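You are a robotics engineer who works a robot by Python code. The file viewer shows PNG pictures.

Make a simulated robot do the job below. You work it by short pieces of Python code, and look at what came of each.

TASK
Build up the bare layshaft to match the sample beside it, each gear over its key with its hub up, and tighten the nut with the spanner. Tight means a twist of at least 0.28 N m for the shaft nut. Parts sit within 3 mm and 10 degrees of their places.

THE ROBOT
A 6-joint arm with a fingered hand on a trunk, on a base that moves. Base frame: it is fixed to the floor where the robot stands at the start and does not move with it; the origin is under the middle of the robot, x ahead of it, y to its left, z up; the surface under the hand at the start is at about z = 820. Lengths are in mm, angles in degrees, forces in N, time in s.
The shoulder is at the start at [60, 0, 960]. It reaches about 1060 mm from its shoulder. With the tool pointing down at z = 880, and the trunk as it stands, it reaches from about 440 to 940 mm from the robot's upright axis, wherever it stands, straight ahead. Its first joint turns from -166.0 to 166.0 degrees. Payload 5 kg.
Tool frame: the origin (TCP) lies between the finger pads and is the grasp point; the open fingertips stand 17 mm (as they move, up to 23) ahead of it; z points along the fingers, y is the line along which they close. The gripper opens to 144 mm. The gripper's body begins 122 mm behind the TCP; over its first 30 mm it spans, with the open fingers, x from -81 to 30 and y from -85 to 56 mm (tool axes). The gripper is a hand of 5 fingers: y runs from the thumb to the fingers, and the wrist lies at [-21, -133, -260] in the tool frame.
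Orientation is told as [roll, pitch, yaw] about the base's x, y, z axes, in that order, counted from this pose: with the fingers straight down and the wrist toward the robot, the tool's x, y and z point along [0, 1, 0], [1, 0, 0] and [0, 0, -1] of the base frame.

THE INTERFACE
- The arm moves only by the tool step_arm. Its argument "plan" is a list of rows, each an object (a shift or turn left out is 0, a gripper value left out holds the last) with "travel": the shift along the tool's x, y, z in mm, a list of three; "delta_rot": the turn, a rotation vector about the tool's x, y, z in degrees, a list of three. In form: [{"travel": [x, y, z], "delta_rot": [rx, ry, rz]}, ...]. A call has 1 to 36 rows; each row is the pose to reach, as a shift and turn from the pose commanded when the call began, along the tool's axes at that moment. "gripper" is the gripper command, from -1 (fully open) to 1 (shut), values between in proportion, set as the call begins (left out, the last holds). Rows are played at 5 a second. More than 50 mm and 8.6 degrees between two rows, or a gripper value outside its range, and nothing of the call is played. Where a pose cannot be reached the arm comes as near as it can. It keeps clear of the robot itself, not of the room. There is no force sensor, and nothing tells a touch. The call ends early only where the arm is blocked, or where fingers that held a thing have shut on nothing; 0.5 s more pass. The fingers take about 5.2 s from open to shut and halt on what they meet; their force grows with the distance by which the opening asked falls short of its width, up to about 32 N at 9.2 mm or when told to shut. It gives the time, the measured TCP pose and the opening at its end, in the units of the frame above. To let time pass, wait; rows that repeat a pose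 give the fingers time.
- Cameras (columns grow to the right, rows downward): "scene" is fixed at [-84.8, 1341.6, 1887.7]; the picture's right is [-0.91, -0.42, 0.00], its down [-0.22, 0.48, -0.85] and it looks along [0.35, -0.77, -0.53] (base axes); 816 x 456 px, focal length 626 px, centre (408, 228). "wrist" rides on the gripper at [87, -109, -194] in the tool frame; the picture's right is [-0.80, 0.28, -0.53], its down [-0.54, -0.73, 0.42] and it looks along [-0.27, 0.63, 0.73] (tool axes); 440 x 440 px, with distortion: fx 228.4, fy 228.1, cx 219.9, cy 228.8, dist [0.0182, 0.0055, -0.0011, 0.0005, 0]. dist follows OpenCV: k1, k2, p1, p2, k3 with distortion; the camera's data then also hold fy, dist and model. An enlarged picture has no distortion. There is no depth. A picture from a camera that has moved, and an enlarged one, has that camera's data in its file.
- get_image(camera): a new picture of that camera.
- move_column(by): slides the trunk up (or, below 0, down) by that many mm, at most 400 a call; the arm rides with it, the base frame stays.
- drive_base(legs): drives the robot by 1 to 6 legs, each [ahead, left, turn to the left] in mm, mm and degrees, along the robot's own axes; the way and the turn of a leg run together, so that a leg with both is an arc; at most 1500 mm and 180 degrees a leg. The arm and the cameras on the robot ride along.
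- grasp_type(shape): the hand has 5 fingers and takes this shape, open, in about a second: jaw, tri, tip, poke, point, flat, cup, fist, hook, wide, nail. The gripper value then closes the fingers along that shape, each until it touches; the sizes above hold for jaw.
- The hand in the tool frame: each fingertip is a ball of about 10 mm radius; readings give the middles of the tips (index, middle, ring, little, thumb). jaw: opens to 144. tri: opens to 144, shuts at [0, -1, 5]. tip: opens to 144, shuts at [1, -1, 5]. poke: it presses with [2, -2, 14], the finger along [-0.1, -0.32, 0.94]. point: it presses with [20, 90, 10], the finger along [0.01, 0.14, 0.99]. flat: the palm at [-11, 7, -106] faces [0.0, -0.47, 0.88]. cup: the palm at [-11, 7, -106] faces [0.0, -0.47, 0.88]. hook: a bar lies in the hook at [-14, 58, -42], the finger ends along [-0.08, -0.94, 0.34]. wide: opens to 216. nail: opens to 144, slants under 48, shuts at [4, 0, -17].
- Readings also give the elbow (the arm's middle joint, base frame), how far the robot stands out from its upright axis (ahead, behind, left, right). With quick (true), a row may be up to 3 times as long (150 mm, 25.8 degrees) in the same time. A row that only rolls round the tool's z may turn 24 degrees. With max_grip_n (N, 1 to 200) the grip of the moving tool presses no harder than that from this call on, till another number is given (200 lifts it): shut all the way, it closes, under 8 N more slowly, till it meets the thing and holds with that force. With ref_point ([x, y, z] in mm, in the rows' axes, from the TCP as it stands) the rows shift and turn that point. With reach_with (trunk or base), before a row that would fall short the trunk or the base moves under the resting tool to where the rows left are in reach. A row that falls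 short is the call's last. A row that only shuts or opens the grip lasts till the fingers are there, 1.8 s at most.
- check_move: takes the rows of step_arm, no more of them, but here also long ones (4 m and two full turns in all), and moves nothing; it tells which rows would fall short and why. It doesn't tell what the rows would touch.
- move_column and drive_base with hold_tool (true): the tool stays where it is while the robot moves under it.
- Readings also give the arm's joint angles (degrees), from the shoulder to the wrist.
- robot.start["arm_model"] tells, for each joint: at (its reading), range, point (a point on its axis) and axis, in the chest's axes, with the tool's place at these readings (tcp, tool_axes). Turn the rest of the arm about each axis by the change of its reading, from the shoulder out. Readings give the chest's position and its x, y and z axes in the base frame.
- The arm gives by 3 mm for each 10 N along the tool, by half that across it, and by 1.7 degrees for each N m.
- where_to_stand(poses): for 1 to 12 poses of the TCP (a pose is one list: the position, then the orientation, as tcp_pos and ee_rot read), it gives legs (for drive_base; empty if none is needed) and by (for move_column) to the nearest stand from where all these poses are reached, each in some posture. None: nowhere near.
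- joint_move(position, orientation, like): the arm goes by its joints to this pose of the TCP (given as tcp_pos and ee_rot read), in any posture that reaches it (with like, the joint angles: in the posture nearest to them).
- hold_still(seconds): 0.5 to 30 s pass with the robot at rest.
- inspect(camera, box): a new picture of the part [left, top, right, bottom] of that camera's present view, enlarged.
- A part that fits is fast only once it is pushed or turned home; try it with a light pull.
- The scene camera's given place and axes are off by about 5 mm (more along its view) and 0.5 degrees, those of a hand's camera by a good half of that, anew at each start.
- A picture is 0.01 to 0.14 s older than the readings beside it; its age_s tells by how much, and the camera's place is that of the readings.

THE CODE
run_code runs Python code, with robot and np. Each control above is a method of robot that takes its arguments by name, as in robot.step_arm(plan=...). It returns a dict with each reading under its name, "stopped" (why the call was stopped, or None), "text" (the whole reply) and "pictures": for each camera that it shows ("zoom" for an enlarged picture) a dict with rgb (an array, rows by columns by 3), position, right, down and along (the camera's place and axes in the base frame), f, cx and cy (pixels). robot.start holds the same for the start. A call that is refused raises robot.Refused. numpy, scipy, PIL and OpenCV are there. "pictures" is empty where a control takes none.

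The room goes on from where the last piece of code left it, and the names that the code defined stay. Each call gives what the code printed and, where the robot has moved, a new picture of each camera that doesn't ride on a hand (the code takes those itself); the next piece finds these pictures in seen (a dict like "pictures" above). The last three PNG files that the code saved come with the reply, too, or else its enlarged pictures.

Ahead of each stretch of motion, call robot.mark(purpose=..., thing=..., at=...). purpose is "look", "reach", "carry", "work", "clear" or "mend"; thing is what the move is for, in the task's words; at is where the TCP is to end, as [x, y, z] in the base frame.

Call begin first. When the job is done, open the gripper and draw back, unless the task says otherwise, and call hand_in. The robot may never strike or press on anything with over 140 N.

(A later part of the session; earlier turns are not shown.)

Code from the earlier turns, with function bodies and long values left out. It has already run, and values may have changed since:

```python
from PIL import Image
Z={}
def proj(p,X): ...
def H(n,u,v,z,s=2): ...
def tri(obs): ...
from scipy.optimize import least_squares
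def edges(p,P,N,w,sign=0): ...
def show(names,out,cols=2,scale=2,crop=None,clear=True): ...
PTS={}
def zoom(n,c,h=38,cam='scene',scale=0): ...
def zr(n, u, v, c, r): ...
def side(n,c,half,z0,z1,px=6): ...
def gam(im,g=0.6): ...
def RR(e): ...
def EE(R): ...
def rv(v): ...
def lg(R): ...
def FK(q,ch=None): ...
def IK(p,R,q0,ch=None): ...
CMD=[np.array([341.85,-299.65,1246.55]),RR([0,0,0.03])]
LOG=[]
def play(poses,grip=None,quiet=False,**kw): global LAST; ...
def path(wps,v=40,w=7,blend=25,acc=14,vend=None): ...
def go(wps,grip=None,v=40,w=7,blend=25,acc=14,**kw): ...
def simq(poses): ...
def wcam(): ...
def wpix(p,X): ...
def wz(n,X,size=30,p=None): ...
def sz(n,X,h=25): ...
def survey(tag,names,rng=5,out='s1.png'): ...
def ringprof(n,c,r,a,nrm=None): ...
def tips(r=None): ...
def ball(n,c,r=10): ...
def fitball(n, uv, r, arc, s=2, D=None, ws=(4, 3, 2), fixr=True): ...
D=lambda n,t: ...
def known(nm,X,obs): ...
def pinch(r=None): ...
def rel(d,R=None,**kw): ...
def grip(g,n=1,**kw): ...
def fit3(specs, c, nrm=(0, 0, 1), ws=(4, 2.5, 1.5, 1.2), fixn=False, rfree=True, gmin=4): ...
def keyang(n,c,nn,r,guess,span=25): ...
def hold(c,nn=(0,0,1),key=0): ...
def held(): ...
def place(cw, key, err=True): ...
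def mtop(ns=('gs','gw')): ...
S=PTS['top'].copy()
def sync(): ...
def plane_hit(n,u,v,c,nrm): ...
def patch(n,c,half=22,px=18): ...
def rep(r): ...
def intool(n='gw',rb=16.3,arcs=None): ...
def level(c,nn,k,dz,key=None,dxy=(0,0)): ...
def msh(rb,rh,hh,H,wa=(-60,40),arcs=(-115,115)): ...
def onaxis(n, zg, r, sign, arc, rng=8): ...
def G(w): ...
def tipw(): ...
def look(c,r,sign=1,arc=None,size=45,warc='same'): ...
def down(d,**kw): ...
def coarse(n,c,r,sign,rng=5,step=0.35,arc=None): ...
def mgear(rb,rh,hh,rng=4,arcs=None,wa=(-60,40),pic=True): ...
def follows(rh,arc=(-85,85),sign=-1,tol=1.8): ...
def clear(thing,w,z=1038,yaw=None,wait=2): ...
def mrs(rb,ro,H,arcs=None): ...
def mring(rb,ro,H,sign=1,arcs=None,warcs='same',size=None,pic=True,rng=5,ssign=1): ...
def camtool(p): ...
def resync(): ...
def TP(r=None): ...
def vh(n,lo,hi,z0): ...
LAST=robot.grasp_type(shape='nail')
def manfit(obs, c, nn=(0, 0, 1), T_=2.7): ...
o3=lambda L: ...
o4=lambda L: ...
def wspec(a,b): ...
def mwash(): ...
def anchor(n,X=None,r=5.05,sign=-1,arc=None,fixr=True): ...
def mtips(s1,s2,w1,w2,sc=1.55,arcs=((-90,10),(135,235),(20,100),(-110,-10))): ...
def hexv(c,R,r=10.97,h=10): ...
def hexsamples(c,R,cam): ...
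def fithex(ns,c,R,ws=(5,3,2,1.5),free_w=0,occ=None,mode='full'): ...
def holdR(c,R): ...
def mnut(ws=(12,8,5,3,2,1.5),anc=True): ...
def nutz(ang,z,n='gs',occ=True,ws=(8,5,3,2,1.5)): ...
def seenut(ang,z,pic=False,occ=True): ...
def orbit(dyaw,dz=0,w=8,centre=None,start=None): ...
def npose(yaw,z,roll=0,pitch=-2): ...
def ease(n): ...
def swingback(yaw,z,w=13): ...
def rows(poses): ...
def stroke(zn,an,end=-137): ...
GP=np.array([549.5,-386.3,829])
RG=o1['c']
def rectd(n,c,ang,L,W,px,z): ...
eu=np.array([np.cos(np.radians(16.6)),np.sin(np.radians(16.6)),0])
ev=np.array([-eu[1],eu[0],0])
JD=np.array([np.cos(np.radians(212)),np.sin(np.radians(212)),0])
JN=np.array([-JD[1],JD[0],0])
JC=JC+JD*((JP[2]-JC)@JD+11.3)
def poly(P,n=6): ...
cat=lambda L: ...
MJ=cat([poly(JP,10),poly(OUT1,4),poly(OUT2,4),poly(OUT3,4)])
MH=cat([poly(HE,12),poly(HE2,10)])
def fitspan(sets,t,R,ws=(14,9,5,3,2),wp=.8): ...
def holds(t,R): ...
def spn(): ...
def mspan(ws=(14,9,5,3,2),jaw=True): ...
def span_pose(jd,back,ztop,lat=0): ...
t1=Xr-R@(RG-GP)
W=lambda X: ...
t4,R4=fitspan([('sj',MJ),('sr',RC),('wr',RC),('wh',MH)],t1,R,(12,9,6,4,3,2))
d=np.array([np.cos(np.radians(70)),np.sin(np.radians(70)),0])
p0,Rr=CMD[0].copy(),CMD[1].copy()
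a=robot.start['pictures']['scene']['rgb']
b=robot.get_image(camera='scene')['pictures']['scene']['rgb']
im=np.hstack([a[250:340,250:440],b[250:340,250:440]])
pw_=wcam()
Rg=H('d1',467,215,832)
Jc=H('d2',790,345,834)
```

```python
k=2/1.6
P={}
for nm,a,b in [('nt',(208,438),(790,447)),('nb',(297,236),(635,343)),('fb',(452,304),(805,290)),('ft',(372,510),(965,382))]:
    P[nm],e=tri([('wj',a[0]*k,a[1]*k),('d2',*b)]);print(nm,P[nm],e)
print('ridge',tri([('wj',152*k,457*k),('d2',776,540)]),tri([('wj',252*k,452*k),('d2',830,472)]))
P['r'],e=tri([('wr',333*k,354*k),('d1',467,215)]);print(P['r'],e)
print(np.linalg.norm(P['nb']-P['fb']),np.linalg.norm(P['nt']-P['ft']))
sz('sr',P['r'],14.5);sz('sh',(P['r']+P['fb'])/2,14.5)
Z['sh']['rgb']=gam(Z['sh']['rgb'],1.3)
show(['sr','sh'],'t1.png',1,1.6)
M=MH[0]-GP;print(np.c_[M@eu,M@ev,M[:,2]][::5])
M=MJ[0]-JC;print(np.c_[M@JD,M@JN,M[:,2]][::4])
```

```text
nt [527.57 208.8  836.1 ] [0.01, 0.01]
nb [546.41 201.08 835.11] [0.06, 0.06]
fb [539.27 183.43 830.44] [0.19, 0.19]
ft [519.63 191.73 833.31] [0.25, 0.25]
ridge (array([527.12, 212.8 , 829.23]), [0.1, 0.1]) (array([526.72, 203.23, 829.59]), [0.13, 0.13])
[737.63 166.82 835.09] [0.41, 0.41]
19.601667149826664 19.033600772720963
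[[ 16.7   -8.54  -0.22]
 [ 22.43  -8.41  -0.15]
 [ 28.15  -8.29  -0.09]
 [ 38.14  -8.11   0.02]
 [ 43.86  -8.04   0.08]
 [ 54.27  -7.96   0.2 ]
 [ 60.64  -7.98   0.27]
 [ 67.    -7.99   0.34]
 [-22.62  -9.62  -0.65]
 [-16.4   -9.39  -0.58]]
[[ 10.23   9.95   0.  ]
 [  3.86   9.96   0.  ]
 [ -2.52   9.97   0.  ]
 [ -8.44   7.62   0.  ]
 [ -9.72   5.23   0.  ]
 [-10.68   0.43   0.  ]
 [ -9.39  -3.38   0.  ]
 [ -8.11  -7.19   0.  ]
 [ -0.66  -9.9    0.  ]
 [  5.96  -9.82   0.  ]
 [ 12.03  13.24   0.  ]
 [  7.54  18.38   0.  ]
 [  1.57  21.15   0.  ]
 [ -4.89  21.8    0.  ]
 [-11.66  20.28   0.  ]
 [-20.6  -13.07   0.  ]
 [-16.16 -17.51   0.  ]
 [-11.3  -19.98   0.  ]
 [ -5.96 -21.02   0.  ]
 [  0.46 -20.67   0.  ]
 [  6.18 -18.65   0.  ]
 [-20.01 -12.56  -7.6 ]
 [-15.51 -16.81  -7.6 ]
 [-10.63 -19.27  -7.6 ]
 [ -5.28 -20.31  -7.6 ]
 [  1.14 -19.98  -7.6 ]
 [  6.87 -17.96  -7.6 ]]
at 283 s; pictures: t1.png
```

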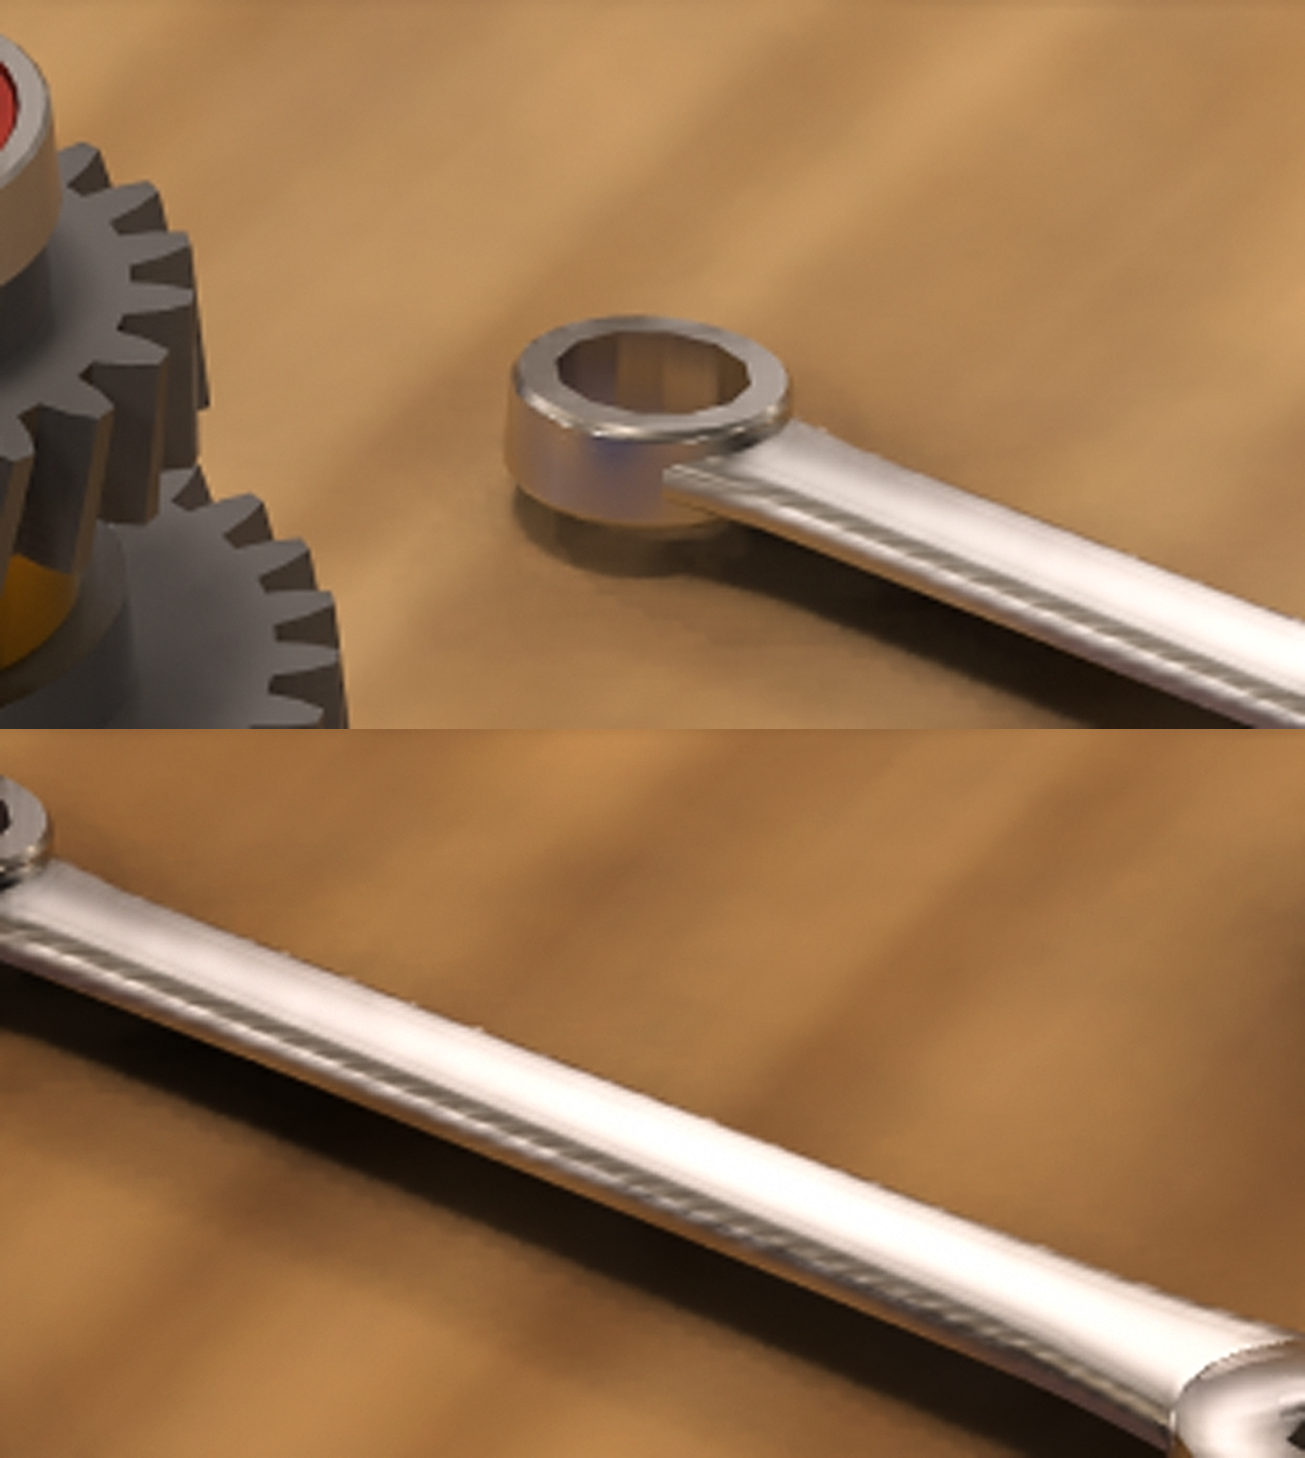

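```python
seenw={}
for p_,R_,r_ in LOG:
    if r_.get('shape')=='tri': seenw[round(r_['grip_width']/3)]=(r_['grip_width'],r_['fingertips'])
for k_ in sorted(seenw): print(seenw[k_])
print([(j['range']) for j in robot.start['arm_model']['joints']] if 'joints' in robot.start['arm_model'] else robot.start['arm_model'])
```

```text
(26.6, [[11.4, 21.5, 4.4], [-12.3, 21.7, 4.8], [-36.2, -6.1, -92.4], [-52.7, -8.4, -100.4], [1.1, -25.1, 4.1]])
(29.5, [[11.4, 25.5, 4.8], [-12.0, 24.0, 6.3], [-34.5, -6.1, -92.4], [-52.0, -8.4, -99.7], [0.7, -28.8, 5.1]])
(31.6, [[11.4, 25.5, 4.8], [-13.5, 24.2, 6.0], [-34.5, -6.1, -92.4], [-52.0, -8.4, -99.7], [0.1, -28.8, 3.3]])
(45.7, [[13.3, 31.5, 6.1], [-12.3, 33.3, 6.0], [-36.2, -10.0, -78.5], [-52.0, -10.7, -89.8], [0.2, -33.6, 3.7]])
(49.0, [[12.0, 33.3, 5.8], [-13.2, 33.4, 5.8], [-34.8, -9.4, -78.3], [-51.5, -12.3, -87.7], [0.1, -36.5, 4.5]])
(54.2, [[12.4, 37.4, 6.0], [-11.5, 37.4, 5.9], [-35.4, -5.8, -93.0], [-53.5, -7.0, -101.2], [-0.4, -38.1, 4.0]])
(67.5, [[13.1, 43.6, 5.1], [-11.6, 45.5, 4.9], [-36.3, -9.5, -77.7], [-51.0, -11.3, -88.4], [0.4, -45.9, 3.7]])
(68.0, [[11.8, 44.3, 6.3], [-12.1, 44.0, 6.7], [-35.4, -10.0, -78.6], [-51.3, -10.9, -87.3], [0.3, -46.3, 3.8]])
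(70.7, [[12.5, 47.5, 5.5], [-11.7, 48.4, 4.7], [-34.8, -9.3, -90.8], [-51.9, -9.0, -99.0], [0.2, -46.9, 4.1]])
(86.5, [[12.0, 52.6, 5.9], [-13.5, 52.7, 6.2], [-34.9, -10.5, -78.1], [-51.2, -11.0, -87.7], [0.2, -53.2, 4.2]])
(91.0, [[11.6, 55.0, 6.1], [-12.0, 55.8, 5.5], [-36.2, -9.8, -77.9], [-50.9, -11.8, -88.1], [0.2, -56.1, 4.5]])
(92.5, [[13.0, 57.2, 5.1], [-11.8, 57.7, 4.8], [-35.5, -5.7, -93.2], [-52.2, -8.3, -100.0], [0.0, -57.8, 5.4]])
(107.7, [[13.3, 62.8, 6.3], [-11.8, 62.5, 4.6], [-35.4, -9.6, -79.6], [-52.6, -10.6, -89.2], [-0.2, -64.3, 5.1]])
{'at': [65.07, -8.05, 0.0, 75.78, -5.04, 115.09, -95.42], 'range': [[-164.0, 164.0], [-84.0, 118.0], [0.0, 0.0], [2.0, 147.0], [-164.0, 164.0], [-164.0, 164.0], [-172.0, 172.0]], 'point': [[59.9, 0.2, -171.4], [59.9, 0.3, 0.2], [53.7, 13.8, 105.3], [55.4, 10.2, 356.0], [100.3, -86.5, 442.0], [209.1, -320.6, 547.8], [251.3, -320.7, 491.9]], 'axis': [[0.0001, -0.0003, -1.0], [0.9068, 0.4216, -0.0001], [0.0, 0.0, 0.0], [0.9068, 0.4216, -0.0001], [0.3901, -0.839, 0.3793], [0.9895, -0.0822, 0.1193], [0.6018, -0.0005, -0.7987]], 'slides': [False, False, False, False, False, False, False], 'tcp': [342.5, -299.5, 287.6], 'tool_axes': [[0.0004, 1.0, -0.0004], [1.0, -0.0004, 0.0], [0.0, -0.0004, -1.0]]}
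at 283 s; pictures: none, as the robot has not moved
```

```python
print(PTS)
SH=dict(hw=9.7,th=3.5,cx=-4.5,cy=0.,r=21.3,L=203.,b=15.2)
def sline(a,b,n): 
    a=np.array(a,float);b=np.array(b,float);s=np.linspace(0,1,n)[:,None];return a+(b-a)*s,np.tile((b-a)/np.linalg.norm(b-a),(n,1))
def sarc(c,r,a0,a1,n):
    a=np.radians(np.linspace(a0,a1,n));return np.array(c,float)+r*np.c_[np.cos(a),np.sin(a),0*a],np.c_[-np.sin(a),np.cos(a),0*a]
def parts(s):
    h,t=s['hw'],s['th'];b=np.radians(180+s['b']);u=np.array([np.cos(b),np.sin(b),0]);D={}
    for nm,g in (('L',1),('R',-1)):
        for zz,z in (('t',t),('b',-t)):
            D['in'+nm+zz]=sline([-5.3,g*h,z],[12.3,g*h,z],18)
            D['th'+nm+zz]=sline([-6.9,g*(h-.7),z],[-10.2,g*(h-6.4),z],8)
            D['out'+nm+zz]=sarc([s['cx'],s['cy'],z],s['r'],g*45,g*125,20)
        D['v'+nm]=sline([-6.5,g*h,-t+1],[-6.5,g*h,t-1],6)
    D['ring']=sarc(u*s['L']+[0,0,6],10.67,0,354,60)
    return D
def cat(D,ks): return np.vstack([D[k][0] for k in ks]),np.vstack([D[k][1] for k in ks])
def fit2(sets,t,R,ws=(12,8,5,3,2),wp=.5,free=(),prior=None,draw=True):
    x=np.zeros(9+len(free))
    def sh(y): return dict(SH,**{k:SH[k]+y[9+i] for i,k in enumerate(free)})
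    D0=parts(SH);D0.update(EXTRA)
    def mod(y,n,ks,d=0):
        M=cat(dict(D0,**parts(sh(y))) if free else D0,ks);X=(M[0]+d*M[1])@(rv(y[3:6])@R).T+t+y[:3]+(y[6:9] if Z[n]['cam']=='wrist' else 0);return proj(Z[n],X)
    for w in ws:
        dat=[]
        for n,M in sets:
            P=mod(x,n,M);T_=mod(x,n,M,1e-3)-P;N=np.stack([T_[:,1],-T_[:,0]],1);N/=np.linalg.norm(N,axis=1)[:,None];E,g=edges(Z[n],P,N,w,0);dat.append((E,N,g>4))
        f=lambda y:np.concatenate([((mod(y,n,M)-E)*N).sum(1)[ok] for (n,M),(E,N,ok) in zip(sets,dat)]+[np.tile(y[6:9]*.1/wp,200)]+([np.tile(prior(t+y[:3],rv(y[3:6])@R),50)] if prior else []))
        x=least_squares(f,x,loss='cauchy',f_scale=.25*w).x
    inl=[]
    for (n,M),(E,N,ok) in zip(sets,dat):
        P=mod(x,n,M);inl.append(round(float((ok&(abs(((P-E)*N).sum(1))<1.2)).mean()),2))
        if draw: Z[n].setdefault('draw',[]).append((P,None))
    t2=t+x[:3];R2=rv(x[3:6])@R;s=sh(x);b=np.radians(180+s['b']);u=R2@[np.cos(b),np.sin(b),0];v=np.cross(R2[:,2],u)
    print('jaw',t2,'dir',round(np.degrees(np.arctan2(R2[1,0],R2[0,0]))%360,1),'ring',t2+u*s['L'],'rise',round(np.degrees(np.arcsin(u[2])),1),'roll',round(np.degrees(np.arcsin(v[2])),1),'inl',inl,'ws',x[6:9],{k:round(s[k],2) for k in free});return t2,R2,s
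EXTRA={}
ex=(P['nt']+P['ft']-P['nb']-P['fb']);ex/=np.linalg.norm(ex);ey=P['fb']+P['ft']-P['nb']-P['nt'];ey-=ex*(ex@ey);ey/=np.linalg.norm(ey);Rs0=np.c_[ex,ey,np.cross(ex,ey)]
ts0=(P['nb']+P['fb'])/2+6.5*ex-3.5*Rs0[:,2]
a_=Rs0@(parts(SH)['ring'][0].mean(0));b_=P['r']-ts0;print(np.linalg.norm(b_));ax=np.cross(a_,b_)/np.linalg.norm(a_)/np.linalg.norm(b_);Rs0=rv(np.degrees(ax))@Rs0
sets=[('d2',['inLt','inLb','inRt','thLt','thLb','outLt','outRb','vL']),('wj',['inLt','inLb','inRt','thLt','thLb','thRt','thRb','outLt','outRb']),('sr',['ring']),('wr',['ring'])]
ts,Rs_,s=fit2(sets,ts0,Rs0,free=('hw','th','cx','cy','r','L','b'),wp=.2)
show(['d2','wj','sr','wr'],'t1.png',2,1.5)
```

```text
{'b1': array([575.2 ,  97.23, 831.91]), 'b2': array([477.25,  99.26, 831.91]), 'b3': array([474.88, -18.71, 831.89]), 'b4': array([572.72, -20.77, 831.91]), 'big': array([699.88,   0.12, 848.32]), 'brg': array([ 338.66, -163.62,  831.68]), 'collar': array([525.02,  39.32, 859.26]), 'mid': array([ 657.69, -249.28,  846.4 ]), 'nut': array([420.48, 333.6 , 831.  ]), 'ring': array([ 644.61, -356.89,  833.44]), 'small': array([676.92, 157.48, 846.2 ]), 'sp1': array([ 343.24, -409.64,  834.31]), 'sp2': array([363.  ,  75.75, 842.  ]), 'top': array([ 524.95,   39.27, 1003.45]), 'washer': array([508.94, 209.05, 833.  ]), 'k1i': array([ 674.39, -102.16, 1069.55]), 'k1t': array([ 528.09,  -75.27, 1070.68]), 'k0i': array([ 417.68, -299.37, 1241.35]), 'k0t': array([ 258.93, -299.1 , 1243.54]), 'k2i': array([767.6 , -18.18, 875.87]), 'k2t': array([632.51,  18.15, 875.48])}
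202.8973259277875
jaw [536.58 196.12 830.14] dir 158.2 ring [738.31 167.65 827.49] rise -0.7 roll 13.9 inl [0.85, 0.9, 0.98, 0.92] ws [ 0.04 -0.1   0.19] {'hw': np.float64(9.81), 'th': np.float64(3.62), 'cx': np.float64(-3.38), 'cy': np.float64(0.08), 'r': np.float64(21.41), 'L': np.float64(203.75), 'b': np.float64(14.2)}
at 283 s; pictures: t1.png
```

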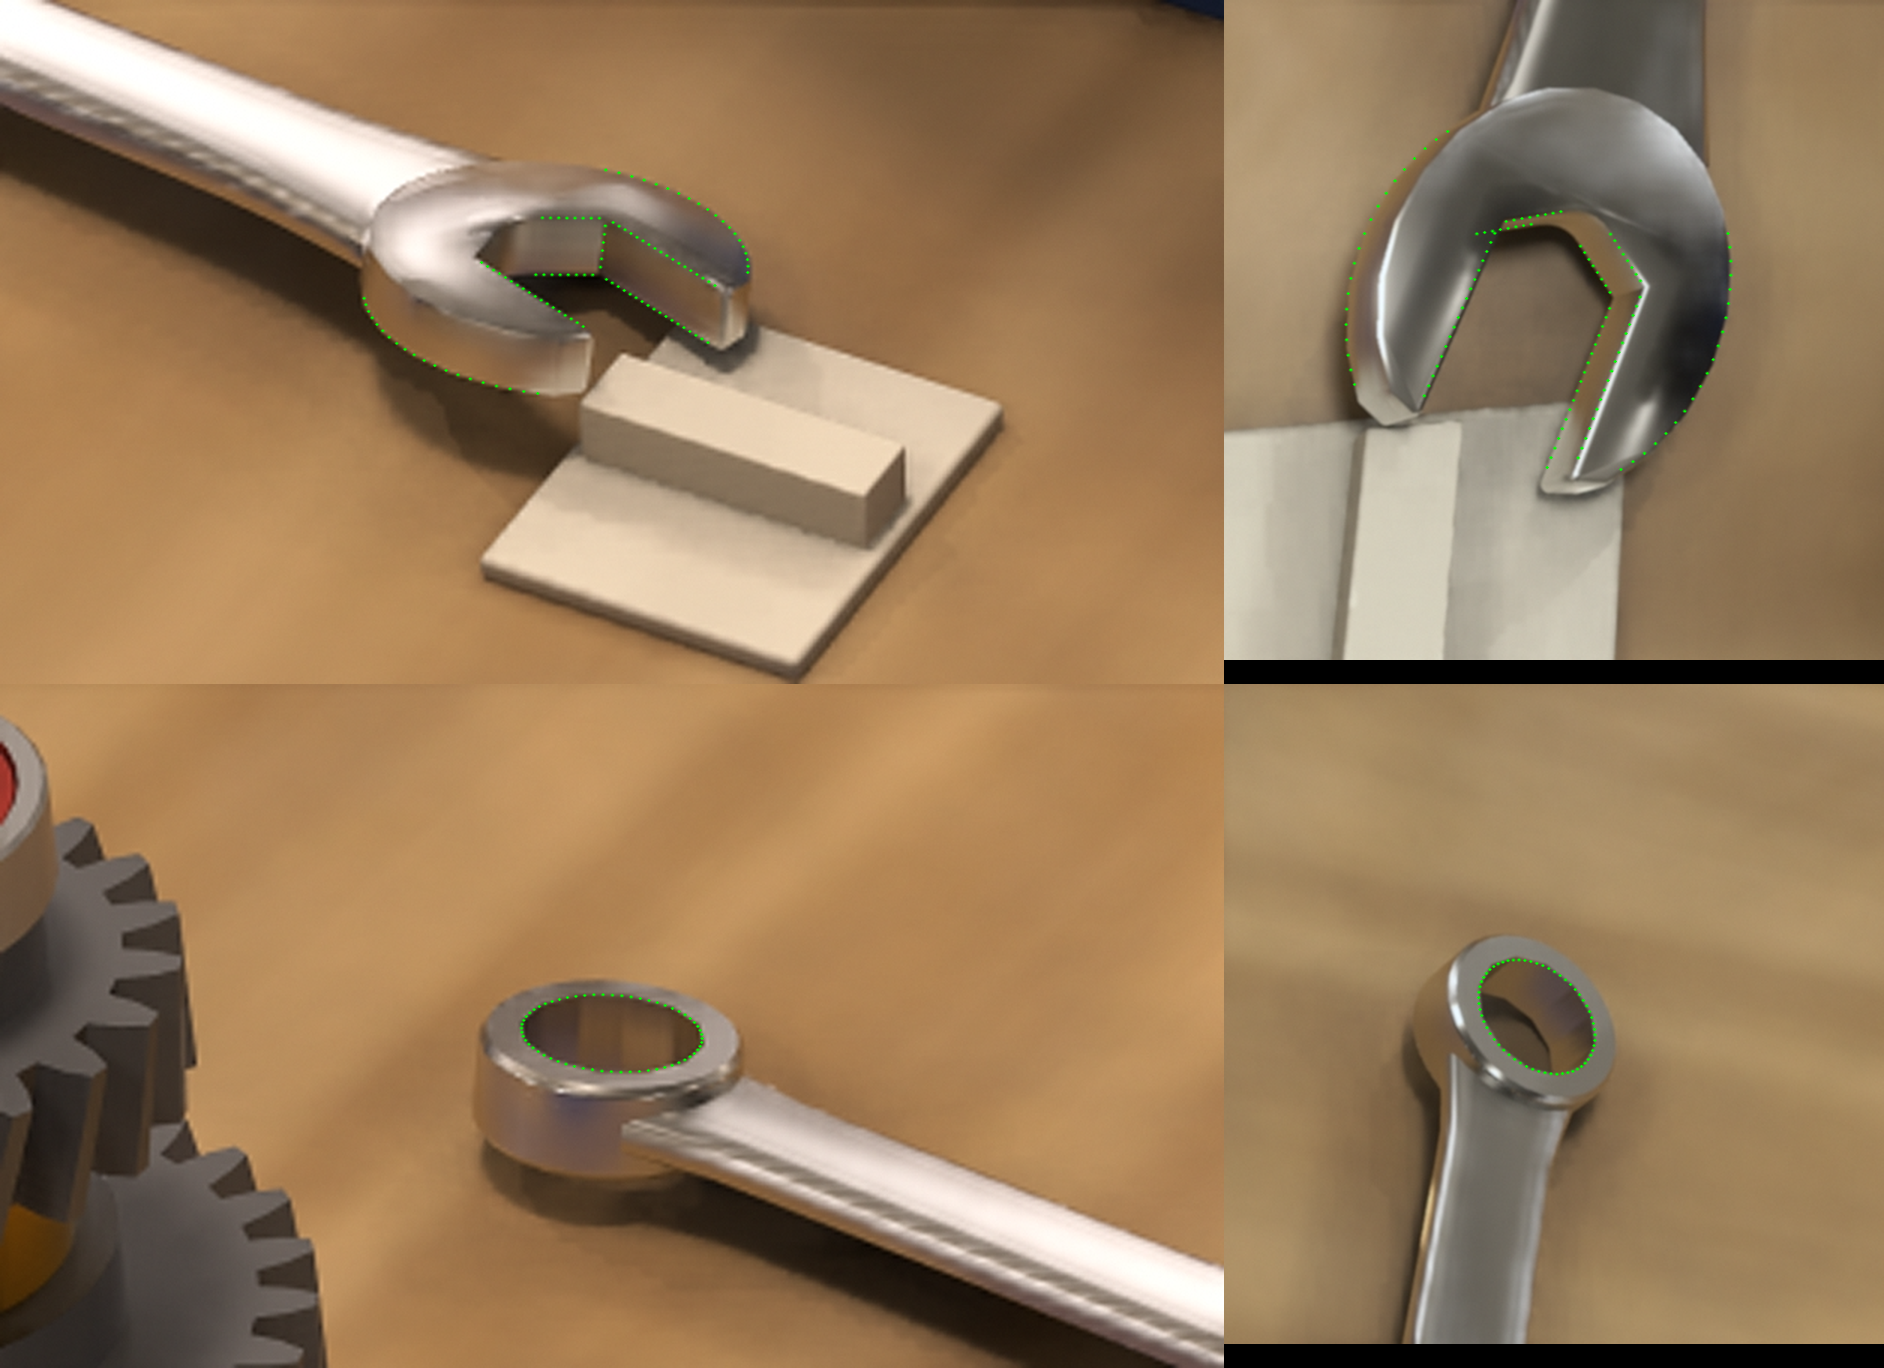

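```python
SH.update({k:float(v) for k,v in s.items()})
c=tipw().mean(0)
sz('f1',c,14.5);wz('f2',c-[0,0,4],28)
for n in('f1','f2'): Z[n]['rgb']=gam(Z[n]['rgb'],.5)
show(['f1','f2'],'t1.png',2,1.55)
for p_,R_,r_ in LOG[-14:]: print(p_,EE(R_),r_['tcp_pos'],r_['grip_width'],r_['fingertips'][0],r_['fingertips'][4],r_['clock'])
```

```text
[528.68  40.69 983.93] [ -0.    -2.   107.62] [530.1, 41.2, 984.7] 34.7 [2.9, 27.8, -16.1] [3.3, -29.1, -18.1] 245.6
[528.68  40.69 983.93] [ -0.    -2.   107.62] [529.2, 42.0, 983.4] 12.9 [3.8, 15.8, -15.4] [3.1, -20.2, -17.3] 247.5
[521.23  40.71 983.63] [   0.     -2.   -114.38] [521.7, 39.8, 985.1] 12.8 [3.9, 16.5, -14.9] [2.7, -19.1, -18.6] 254.0
[522.14  42.1  983.63] [   0.     -2.   -138.38] [522.1, 41.4, 983.8] 13.0 [4.7, 16.1, -14.9] [3.0, -19.5, -18.4] 255.7
[ 522.14   42.1  1019.63] [   0.     -2.   -138.38] [522.0, 42.2, 1017.1] 30.1 [3.1, 25.0, -16.0] [2.2, -25.7, -18.6] 258.5
[ 546.03 -388.66  841.73] [  0.   -2.  -73.4] [546.7, -389.5, 840.4] 30.1 [3.1, 25.0, -16.0] [2.2, -25.7, -18.6] 262.8
[ 545.77 -387.8   816.1 ] [  0.   -2.  -73.4] [547.1, -387.6, 815.5] 30.1 [3.1, 25.0, -16.0] [2.2, -25.7, -18.6] 264.0
[ 545.77 -387.8   816.1 ] [  0.   -2.  -73.4] [547.3, -388.1, 815.8] 12.0 [4.3, 14.6, -16.3] [2.7, -20.7, -18.1] 266.4
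[ 545.77 -387.8   828.1 ] [  0.   -2.  -73.4] [545.5, -387.4, 828.3] 9.7 [3.8, 15.3, -15.0] [4.5, -19.1, -16.6] 268.3
[ 545.77 -383.8   846.1 ] [  0.   -2.  -73.4] [546.3, -382.6, 846.0] 9.7 [3.8, 15.3, -15.0] [4.5, -19.1, -16.6] 269.4
[574.07 170.11 989.97] [  3.32  -5.38 -23.9 ] [573.6, 170.9, 989.9] 9.5 [5.1, 15.2, -14.7] [4.5, -19.1, -16.6] 277.5
[571.26 149.08 988.6 ] [  2.73  -6.32 -26.45] [569.5, 149.2, 989.1] 9.5 [5.1, 15.2, -14.7] [4.5, -19.1, -16.6] 279.0
[566.35 127.64 988.71] [  2.79  -6.24 -26.41] [567.4, 132.4, 988.9] 9.7 [6.3, 14.1, -15.9] [6.2, -21.1, -15.4] 281.2
[572.17 143.62 988.71] [  2.79  -6.24 -26.41] [568.7, 139.2, 989.3] 0.0 [5.0, 6.7, -16.9] [2.6, -11.9, -16.6] 282.5
at 283 s; pictures: t1.png
```

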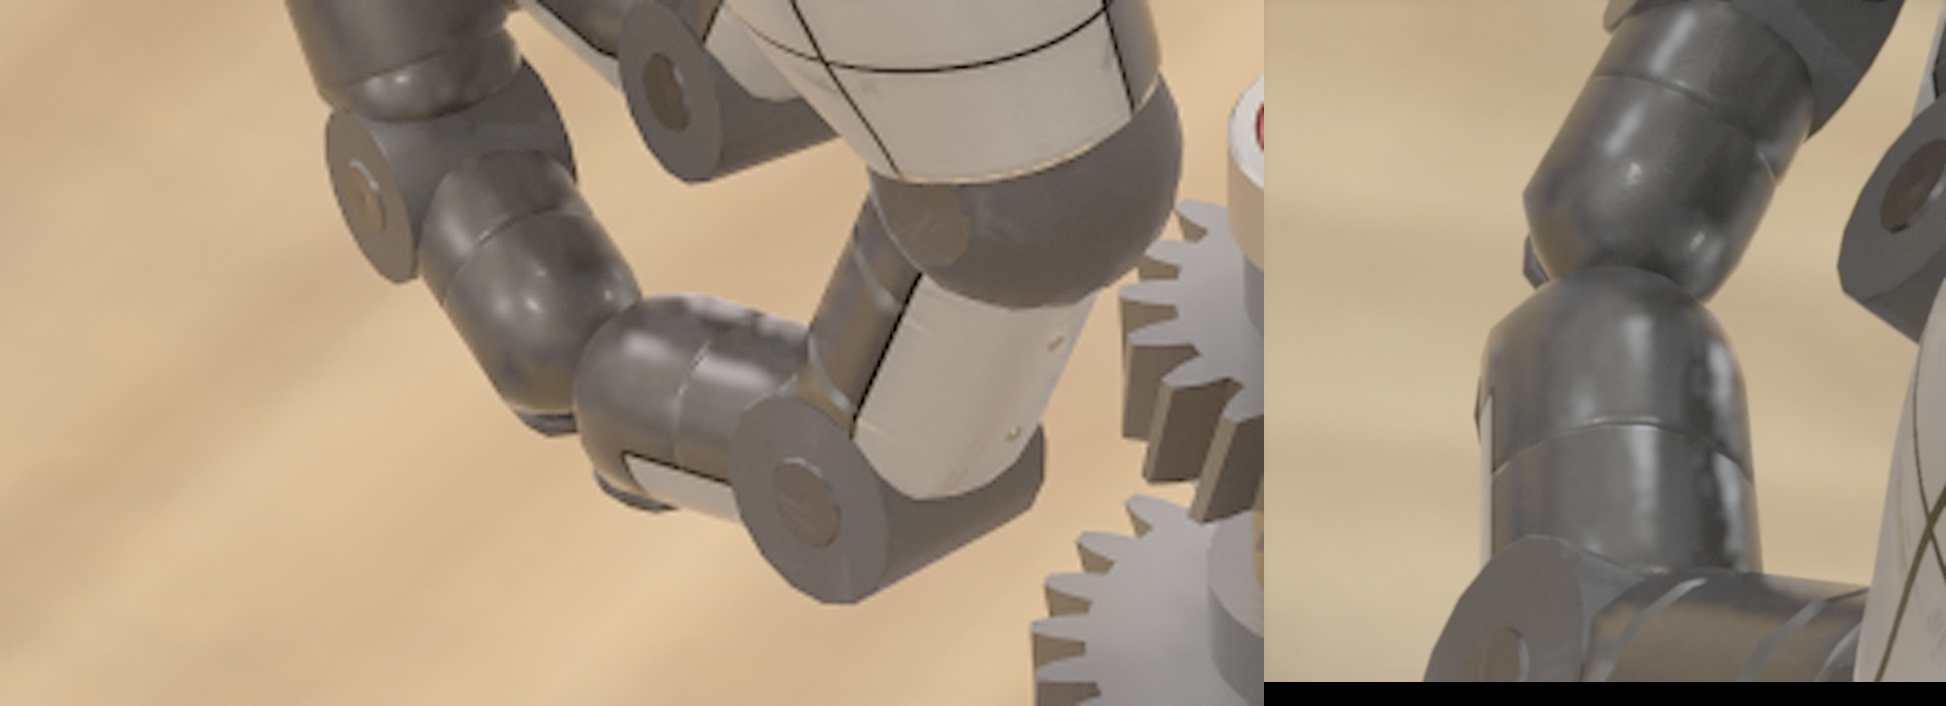

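```python
def UB(): 
    b=np.radians(180+SH['b']);return np.array([np.cos(b),np.sin(b),0])
gp=ts+Rs_@UB()*102;u=Rs_@UB();yaw=np.degrees(np.arctan2(u[1],u[0]))-90;print(gp,yaw)
Rg_=RR([0,2,yaw]);TC=np.array([.3,-1.6,4.9])
pg=np.array([gp[0],gp[1],831.9])-Rg_@TC;print(pg,(pg+Rg_@[12,17,5.5])[2],(pg+Rg_@[0,-20,4.2])[2])
po=path([(pg+[0,0,110],Rg_),(pg+[0,0,22],Rg_)],v=22,w=5,blend=50,acc=7);simq(po)
# sweep
for pit in(-12,-5):
  for jd in (194,179,150,120,90,60):
    phi=jd+180+14.2;R_=RR([0,pit,phi-90-360]);p_=np.r_[S[:2]+102*np.array([np.cos(np.radians(phi)),np.sin(np.radians(phi))]),995]-R_@TC
    if jd==194: seq=po+[(pg+[0,0,100],Rg_)]
    seq.append((p_,R_));print(pit,jd,p_,end=' ');simq(seq)
```

```text
[637.57 181.87 828.81] -98.03076972497269
[637.02 180.16 836.74] 830.651234865122 833.2417243182393
rows 23 end q [-28.  38.   0.  71. -66. 115.  92.] margin 32 max step 5.0
-12 194 [ 614.84   86.85 1000.13] rows 25 end q [-28.  10.   0.  95. -79.  95.  73.] margin 32 max step 32.5
-12 179 [ 624.09   61.96 1000.13] rows 26 end q [-25.  18.   0.  86. -83. 109.  73.] margin 32 max step 32.5
-12 150 [ 622.66   11.06 1000.13] rows 27 end q [-18.  30.   0.  68. -95. 140.  66.] margin 24 max step 32.5
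-12 120 [ 595.46  -34.02 1000.13] ik fail [ 595.46  -34.02 1000.13]
rows 28 end q [ -10.   34.    0.   62. -121.  180.   48.] margin -16 max step 40.2
-12 90 [ 549.37  -59.45 1000.13] ik fail [ 595.46  -34.02 1000.13]
ik fail [ 549.37  -59.45 1000.13]
rows 29 end q [   -1.    28.     0.    71. -2984.  3060. -2807.] margin -2896 max step 2880.0
-12 60 [ 496.73  -58.44 1000.13] ik fail [ 595.46  -34.02 1000.13]
ik fail [ 549.37  -59.45 1000.13]
ik fail [ 496.73  -58.44 1000.13]
rows 30 end q [    8.    23.     0.    78. -3323.  3420. -3141.] margin -3256 max step 2880.0
-5 194 [ 615.13   86.3  1000.02] rows 25 end q [-25.  10.   0.  93. -71.  93.  68.] margin 32 max step 34.5
-5 179 [ 624.23   61.36 1000.02] rows 26 end q [-22.  17.   0.  85. -75. 106.  70.] margin 32 max step 34.5
-5 150 [ 622.49   10.46 1000.02] rows 27 end q [-16.  27.   0.  70. -85. 133.  70.] margin 31 max step 34.5
-5 120 [ 595.01  -34.45 1000.02] rows 28 end q [  -8.   33.    0.   61. -108.  171.   57.] margin -7 max step 37.9
-5 90 [ 548.77  -59.61 1000.02] ik fail [ 548.77  -59.61 1000.02]
rows 29 end q [   0.   28.    0.   69. -102.  180.   73.] margin -16 max step 37.9
-5 60 [ 496.14  -58.27 1000.02] ik fail [ 548.77  -59.61 1000.02]
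ik fail [ 496.14  -58.27 1000.02]
rows 30 end q [  8.  22.   0.  77. -84. 180.  99.] margin -16 max step 37.9
at 283 s; pictures: none, as the robot has not moved
```

```python
def sweep(pit,up,j0=240):
    q=np.array([-27,-8,0,115,-59,59,60.]);out=[]
    for jd in range(j0,20,-5):
        phi=jd+180+14.2;R_=RR([0,pit,phi-90-360]);p_=np.r_[S[:2]+102*np.array([np.cos(np.radians(phi)),np.sin(np.radians(phi))]),995]-R_@TC
        q,e,m=IK(p_,R_,q,np.array(LAST['chest position'])+[0,0,up])
        if e>1 or m<6: break
        if jd%60==0: out.append((jd,q.round(0).tolist()))
    print(pit,up,'to',jd+5,out)
for pit in(-12,-3):
    for up in (0,80,160,210): sweep(pit,up)
```

```text
-12 0 to 140 [(240, [-28.0, -15.0, 0.0, 122.0, -62.0, 52.0, 58.0]), (180, [-25.0, 17.0, 0.0, 86.0, -82.0, 108.0, 73.0])]
-12 80 to 120 [(240, [-28.0, -10.0, 0.0, 130.0, -71.0, 43.0, 75.0]), (180, [-25.0, 20.0, 0.0, 94.0, -79.0, 99.0, 85.0]), (120, [-9.0, 39.0, 0.0, 65.0, -97.0, 157.0, 74.0])]
-12 160 to 30 [(240, [-28.0, -3.0, 0.0, 135.0, -87.0, 38.0, 98.0]), (180, [-25.0, 26.0, 0.0, 98.0, -77.0, 91.0, 96.0]), (120, [-9.0, 43.0, 0.0, 70.0, -80.0, 138.0, 94.0]), (60, [8.0, 37.0, 0.0, 80.0, -52.0, 145.0, 129.0])]
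-12 210 to 30 [(240, [-28.0, 4.0, 0.0, 137.0, -100.0, 37.0, 114.0]), (180, [-25.0, 30.0, 0.0, 100.0, -76.0, 86.0, 102.0]), (120, [-9.0, 46.0, 0.0, 72.0, -73.0, 130.0, 102.0]), (60, [8.0, 40.0, 0.0, 82.0, -44.0, 135.0, 136.0])]
-3 0 to 125 [(240, [-24.0, -11.0, 0.0, 115.0, -49.0, 56.0, 41.0]), (180, [-21.0, 16.0, 0.0, 85.0, -73.0, 105.0, 69.0])]
-3 80 to 30 [(240, [-24.0, -7.0, 0.0, 123.0, -53.0, 45.0, 55.0]), (180, [-21.0, 18.0, 0.0, 93.0, -69.0, 94.0, 81.0]), (120, [-7.0, 33.0, 0.0, 72.0, -76.0, 138.0, 90.0]), (60, [8.0, 25.0, 0.0, 83.0, -52.0, 145.0, 130.0])]
-3 160 to 35 [(240, [-24.0, -1.0, 0.0, 129.0, -63.0, 36.0, 73.0]), (180, [-21.0, 23.0, 0.0, 98.0, -67.0, 84.0, 92.0]), (120, [-7.0, 36.0, 0.0, 78.0, -66.0, 123.0, 104.0]), (60, [8.0, 29.0, 0.0, 89.0, -40.0, 127.0, 142.0])]
-3 210 to 40 [(240, [-24.0, 4.0, 0.0, 131.0, -74.0, 31.0, 89.0]), (180, [-21.0, 27.0, 0.0, 100.0, -66.0, 79.0, 98.0]), (120, [-7.0, 39.0, 0.0, 80.0, -61.0, 116.0, 110.0]), (60, [8.0, 33.0, 0.0, 91.0, -35.0, 119.0, 147.0])]
at 283 s; pictures: none, as the robot has not moved
```

```python
robot.mark(purpose='mend',thing='spanner',at=[float(v) for v in pg])
LAST=robot.grasp_type(shape='tri');print(LAST['text'])
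play(po,G(36),max_grip_n=200)
wz('wr',ts+Rs_@UB()*SH['L'],36);a=wz('wj',ts,36);wz('wh',gp,55);sz('sh',gp+[0,0,12],20)
Z['W']=wcam()
for t_ in tipw(): ball('sh',t_);ball('wh',t_)
show(['W','wr','wh']+(['wj'] if a else []),'t1.png',2,1.5);show(['sh'],'t2.png',1,1.6)
```

```text
clock: 283.5
tcp_pos: [568.6, 139.1, 989.1]
ee_rot: [2.8, -6.3, -26.4]
grip_width: 131.9
shape: tri
fingertips: [[11.0, 77.4, 5.8], [-13.6, 71.7, 4.9], [-34.6, -10.3, -79.0], [-51.4, -12.4, -87.9], [0.4, -78.7, 4.7]]
joint angles: [-27.1, -8.0, 0.0, 115.3, -58.9, 59.0, 60.0]
elbow: [51.5, -5.5, 1317.5]
trunk travel left (down, up): [-369.0, 221.0]
robot x, y, heading: [2.6, 2.2, 0.3]
stands out: [659.0, 319.0, 319.0, 319.0]
chest position: [0.2, 0.6, 960.2]
chest axes: [[1.0, 0.0, -0.0005], [0.0, 1.0, -0.0007], [0.0005, 0.0007, 1.0]]
t 288.5 tcp [638.9, 180.6, 856.9] [0.1, 1.9, -97.7] err [ 1.88  0.44 -1.84] [-0.11 -0.09  0.33] w 34.9 
  tips [[13.6, 27.4, 6.2], [-12.7, 27.9, 5.1], [-0.1, -29.2, 3.9]] world [[648.7, 151.8, 849.8], [622.6, 154.8, 850.9], [642.7, 209.7, 854.0]] q [-28, 38, 0, 71, -66, 114, 92]
at 289 s; pictures: scene, t1.png, t2.png
```

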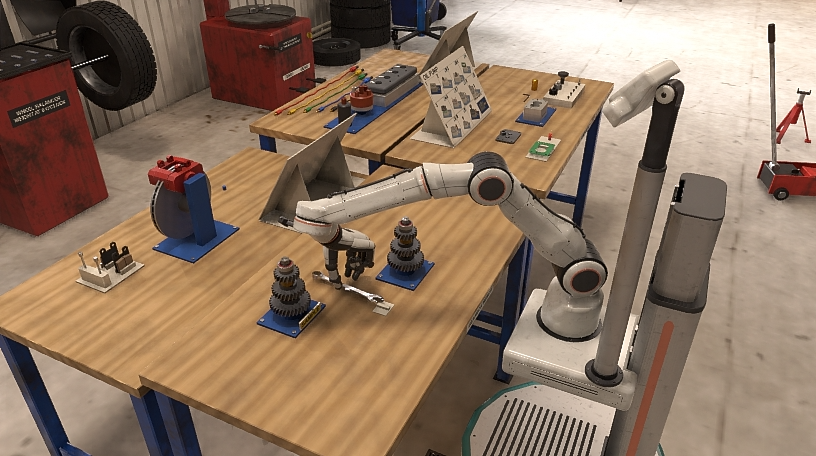

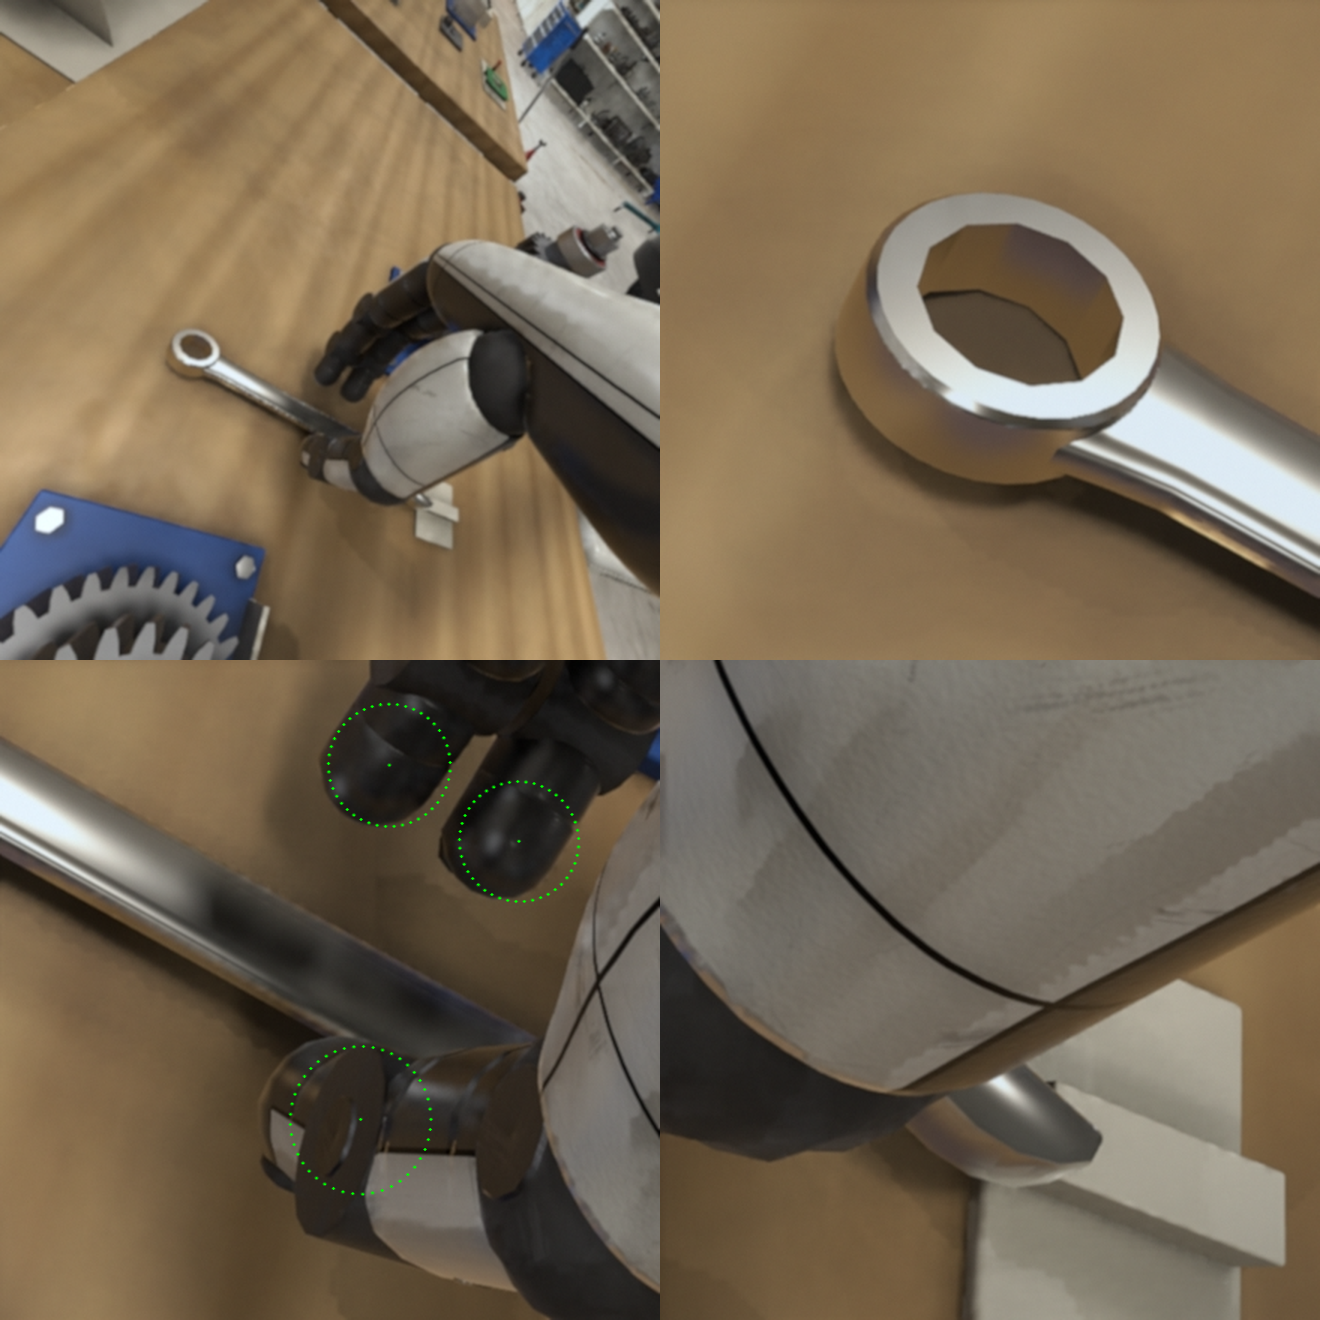

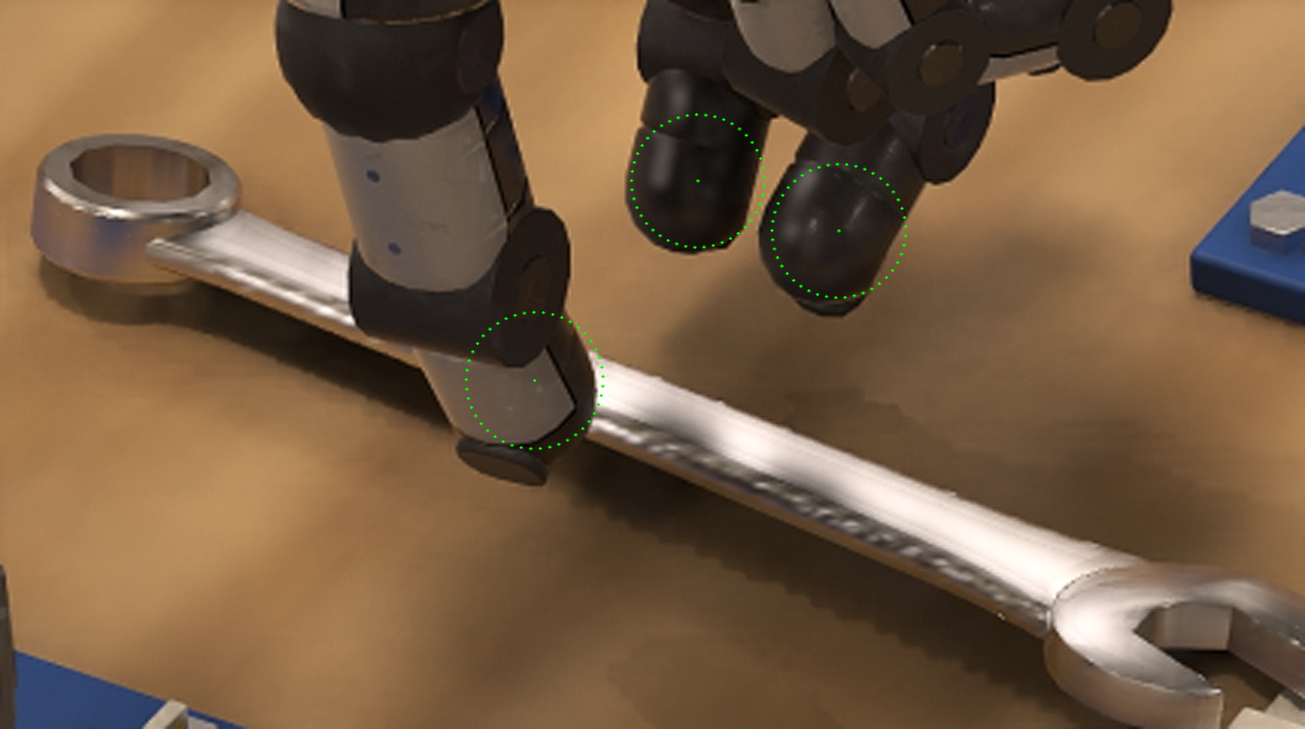

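```python
sets=[('d2',['inLt','inLb','inRt','thLt','thLb','outLt','outRb','vL']),('sr',['ring']),('wr',['ring'])]
t5,R5,_=fit2(sets,ts,Rs_,ws=(14,8,5,3,2),wp=.3,draw=False,prior=lambda t,R:[(t[2]-829.8)*2])
gp2=t5+R5@UB()*102;print(gp2)
gm=(gp+gp2)/2
pg=np.array([gm[0]-1.0,gm[1]-.4,832.7])-Rg_@TC
go([(pg,Rg_)],v=7,acc=3)
wz('wh',gp,45);sz('sh',gp+[0,0,3],14.5)
for t_ in tipw(): ball('sh',t_);ball('wh',t_)
show(['sh','wh'],'t1.png',2,1.55)
```

```text
jaw [536.59 195.86 829.84] dir 158.2 ring [738.33 167.43 827.29] rise -0.7 roll 13.8 inl [0.85, 1.0, 0.72] ws [-1.6  -0.12  0.04] {}
[637.58 181.63 828.57]
t 289.9 tcp [636.7, 179.3, 838.3] [0.3, 1.9, -97.7] err [ 0.67 -0.34  0.76] [-0.14 -0.28  0.32] w 35.1 
  tips [[12.1, 28.2, 6.0], [-12.7, 27.9, 5.1], [-0.1, -29.2, 3.9]] world [[645.0, 149.9, 831.4], [620.4, 153.5, 832.2], [640.5, 208.4, 835.4]] q [-28, 38, 0, 73, -64, 111, 95]
at 290 s; pictures: scene, t1.png
```

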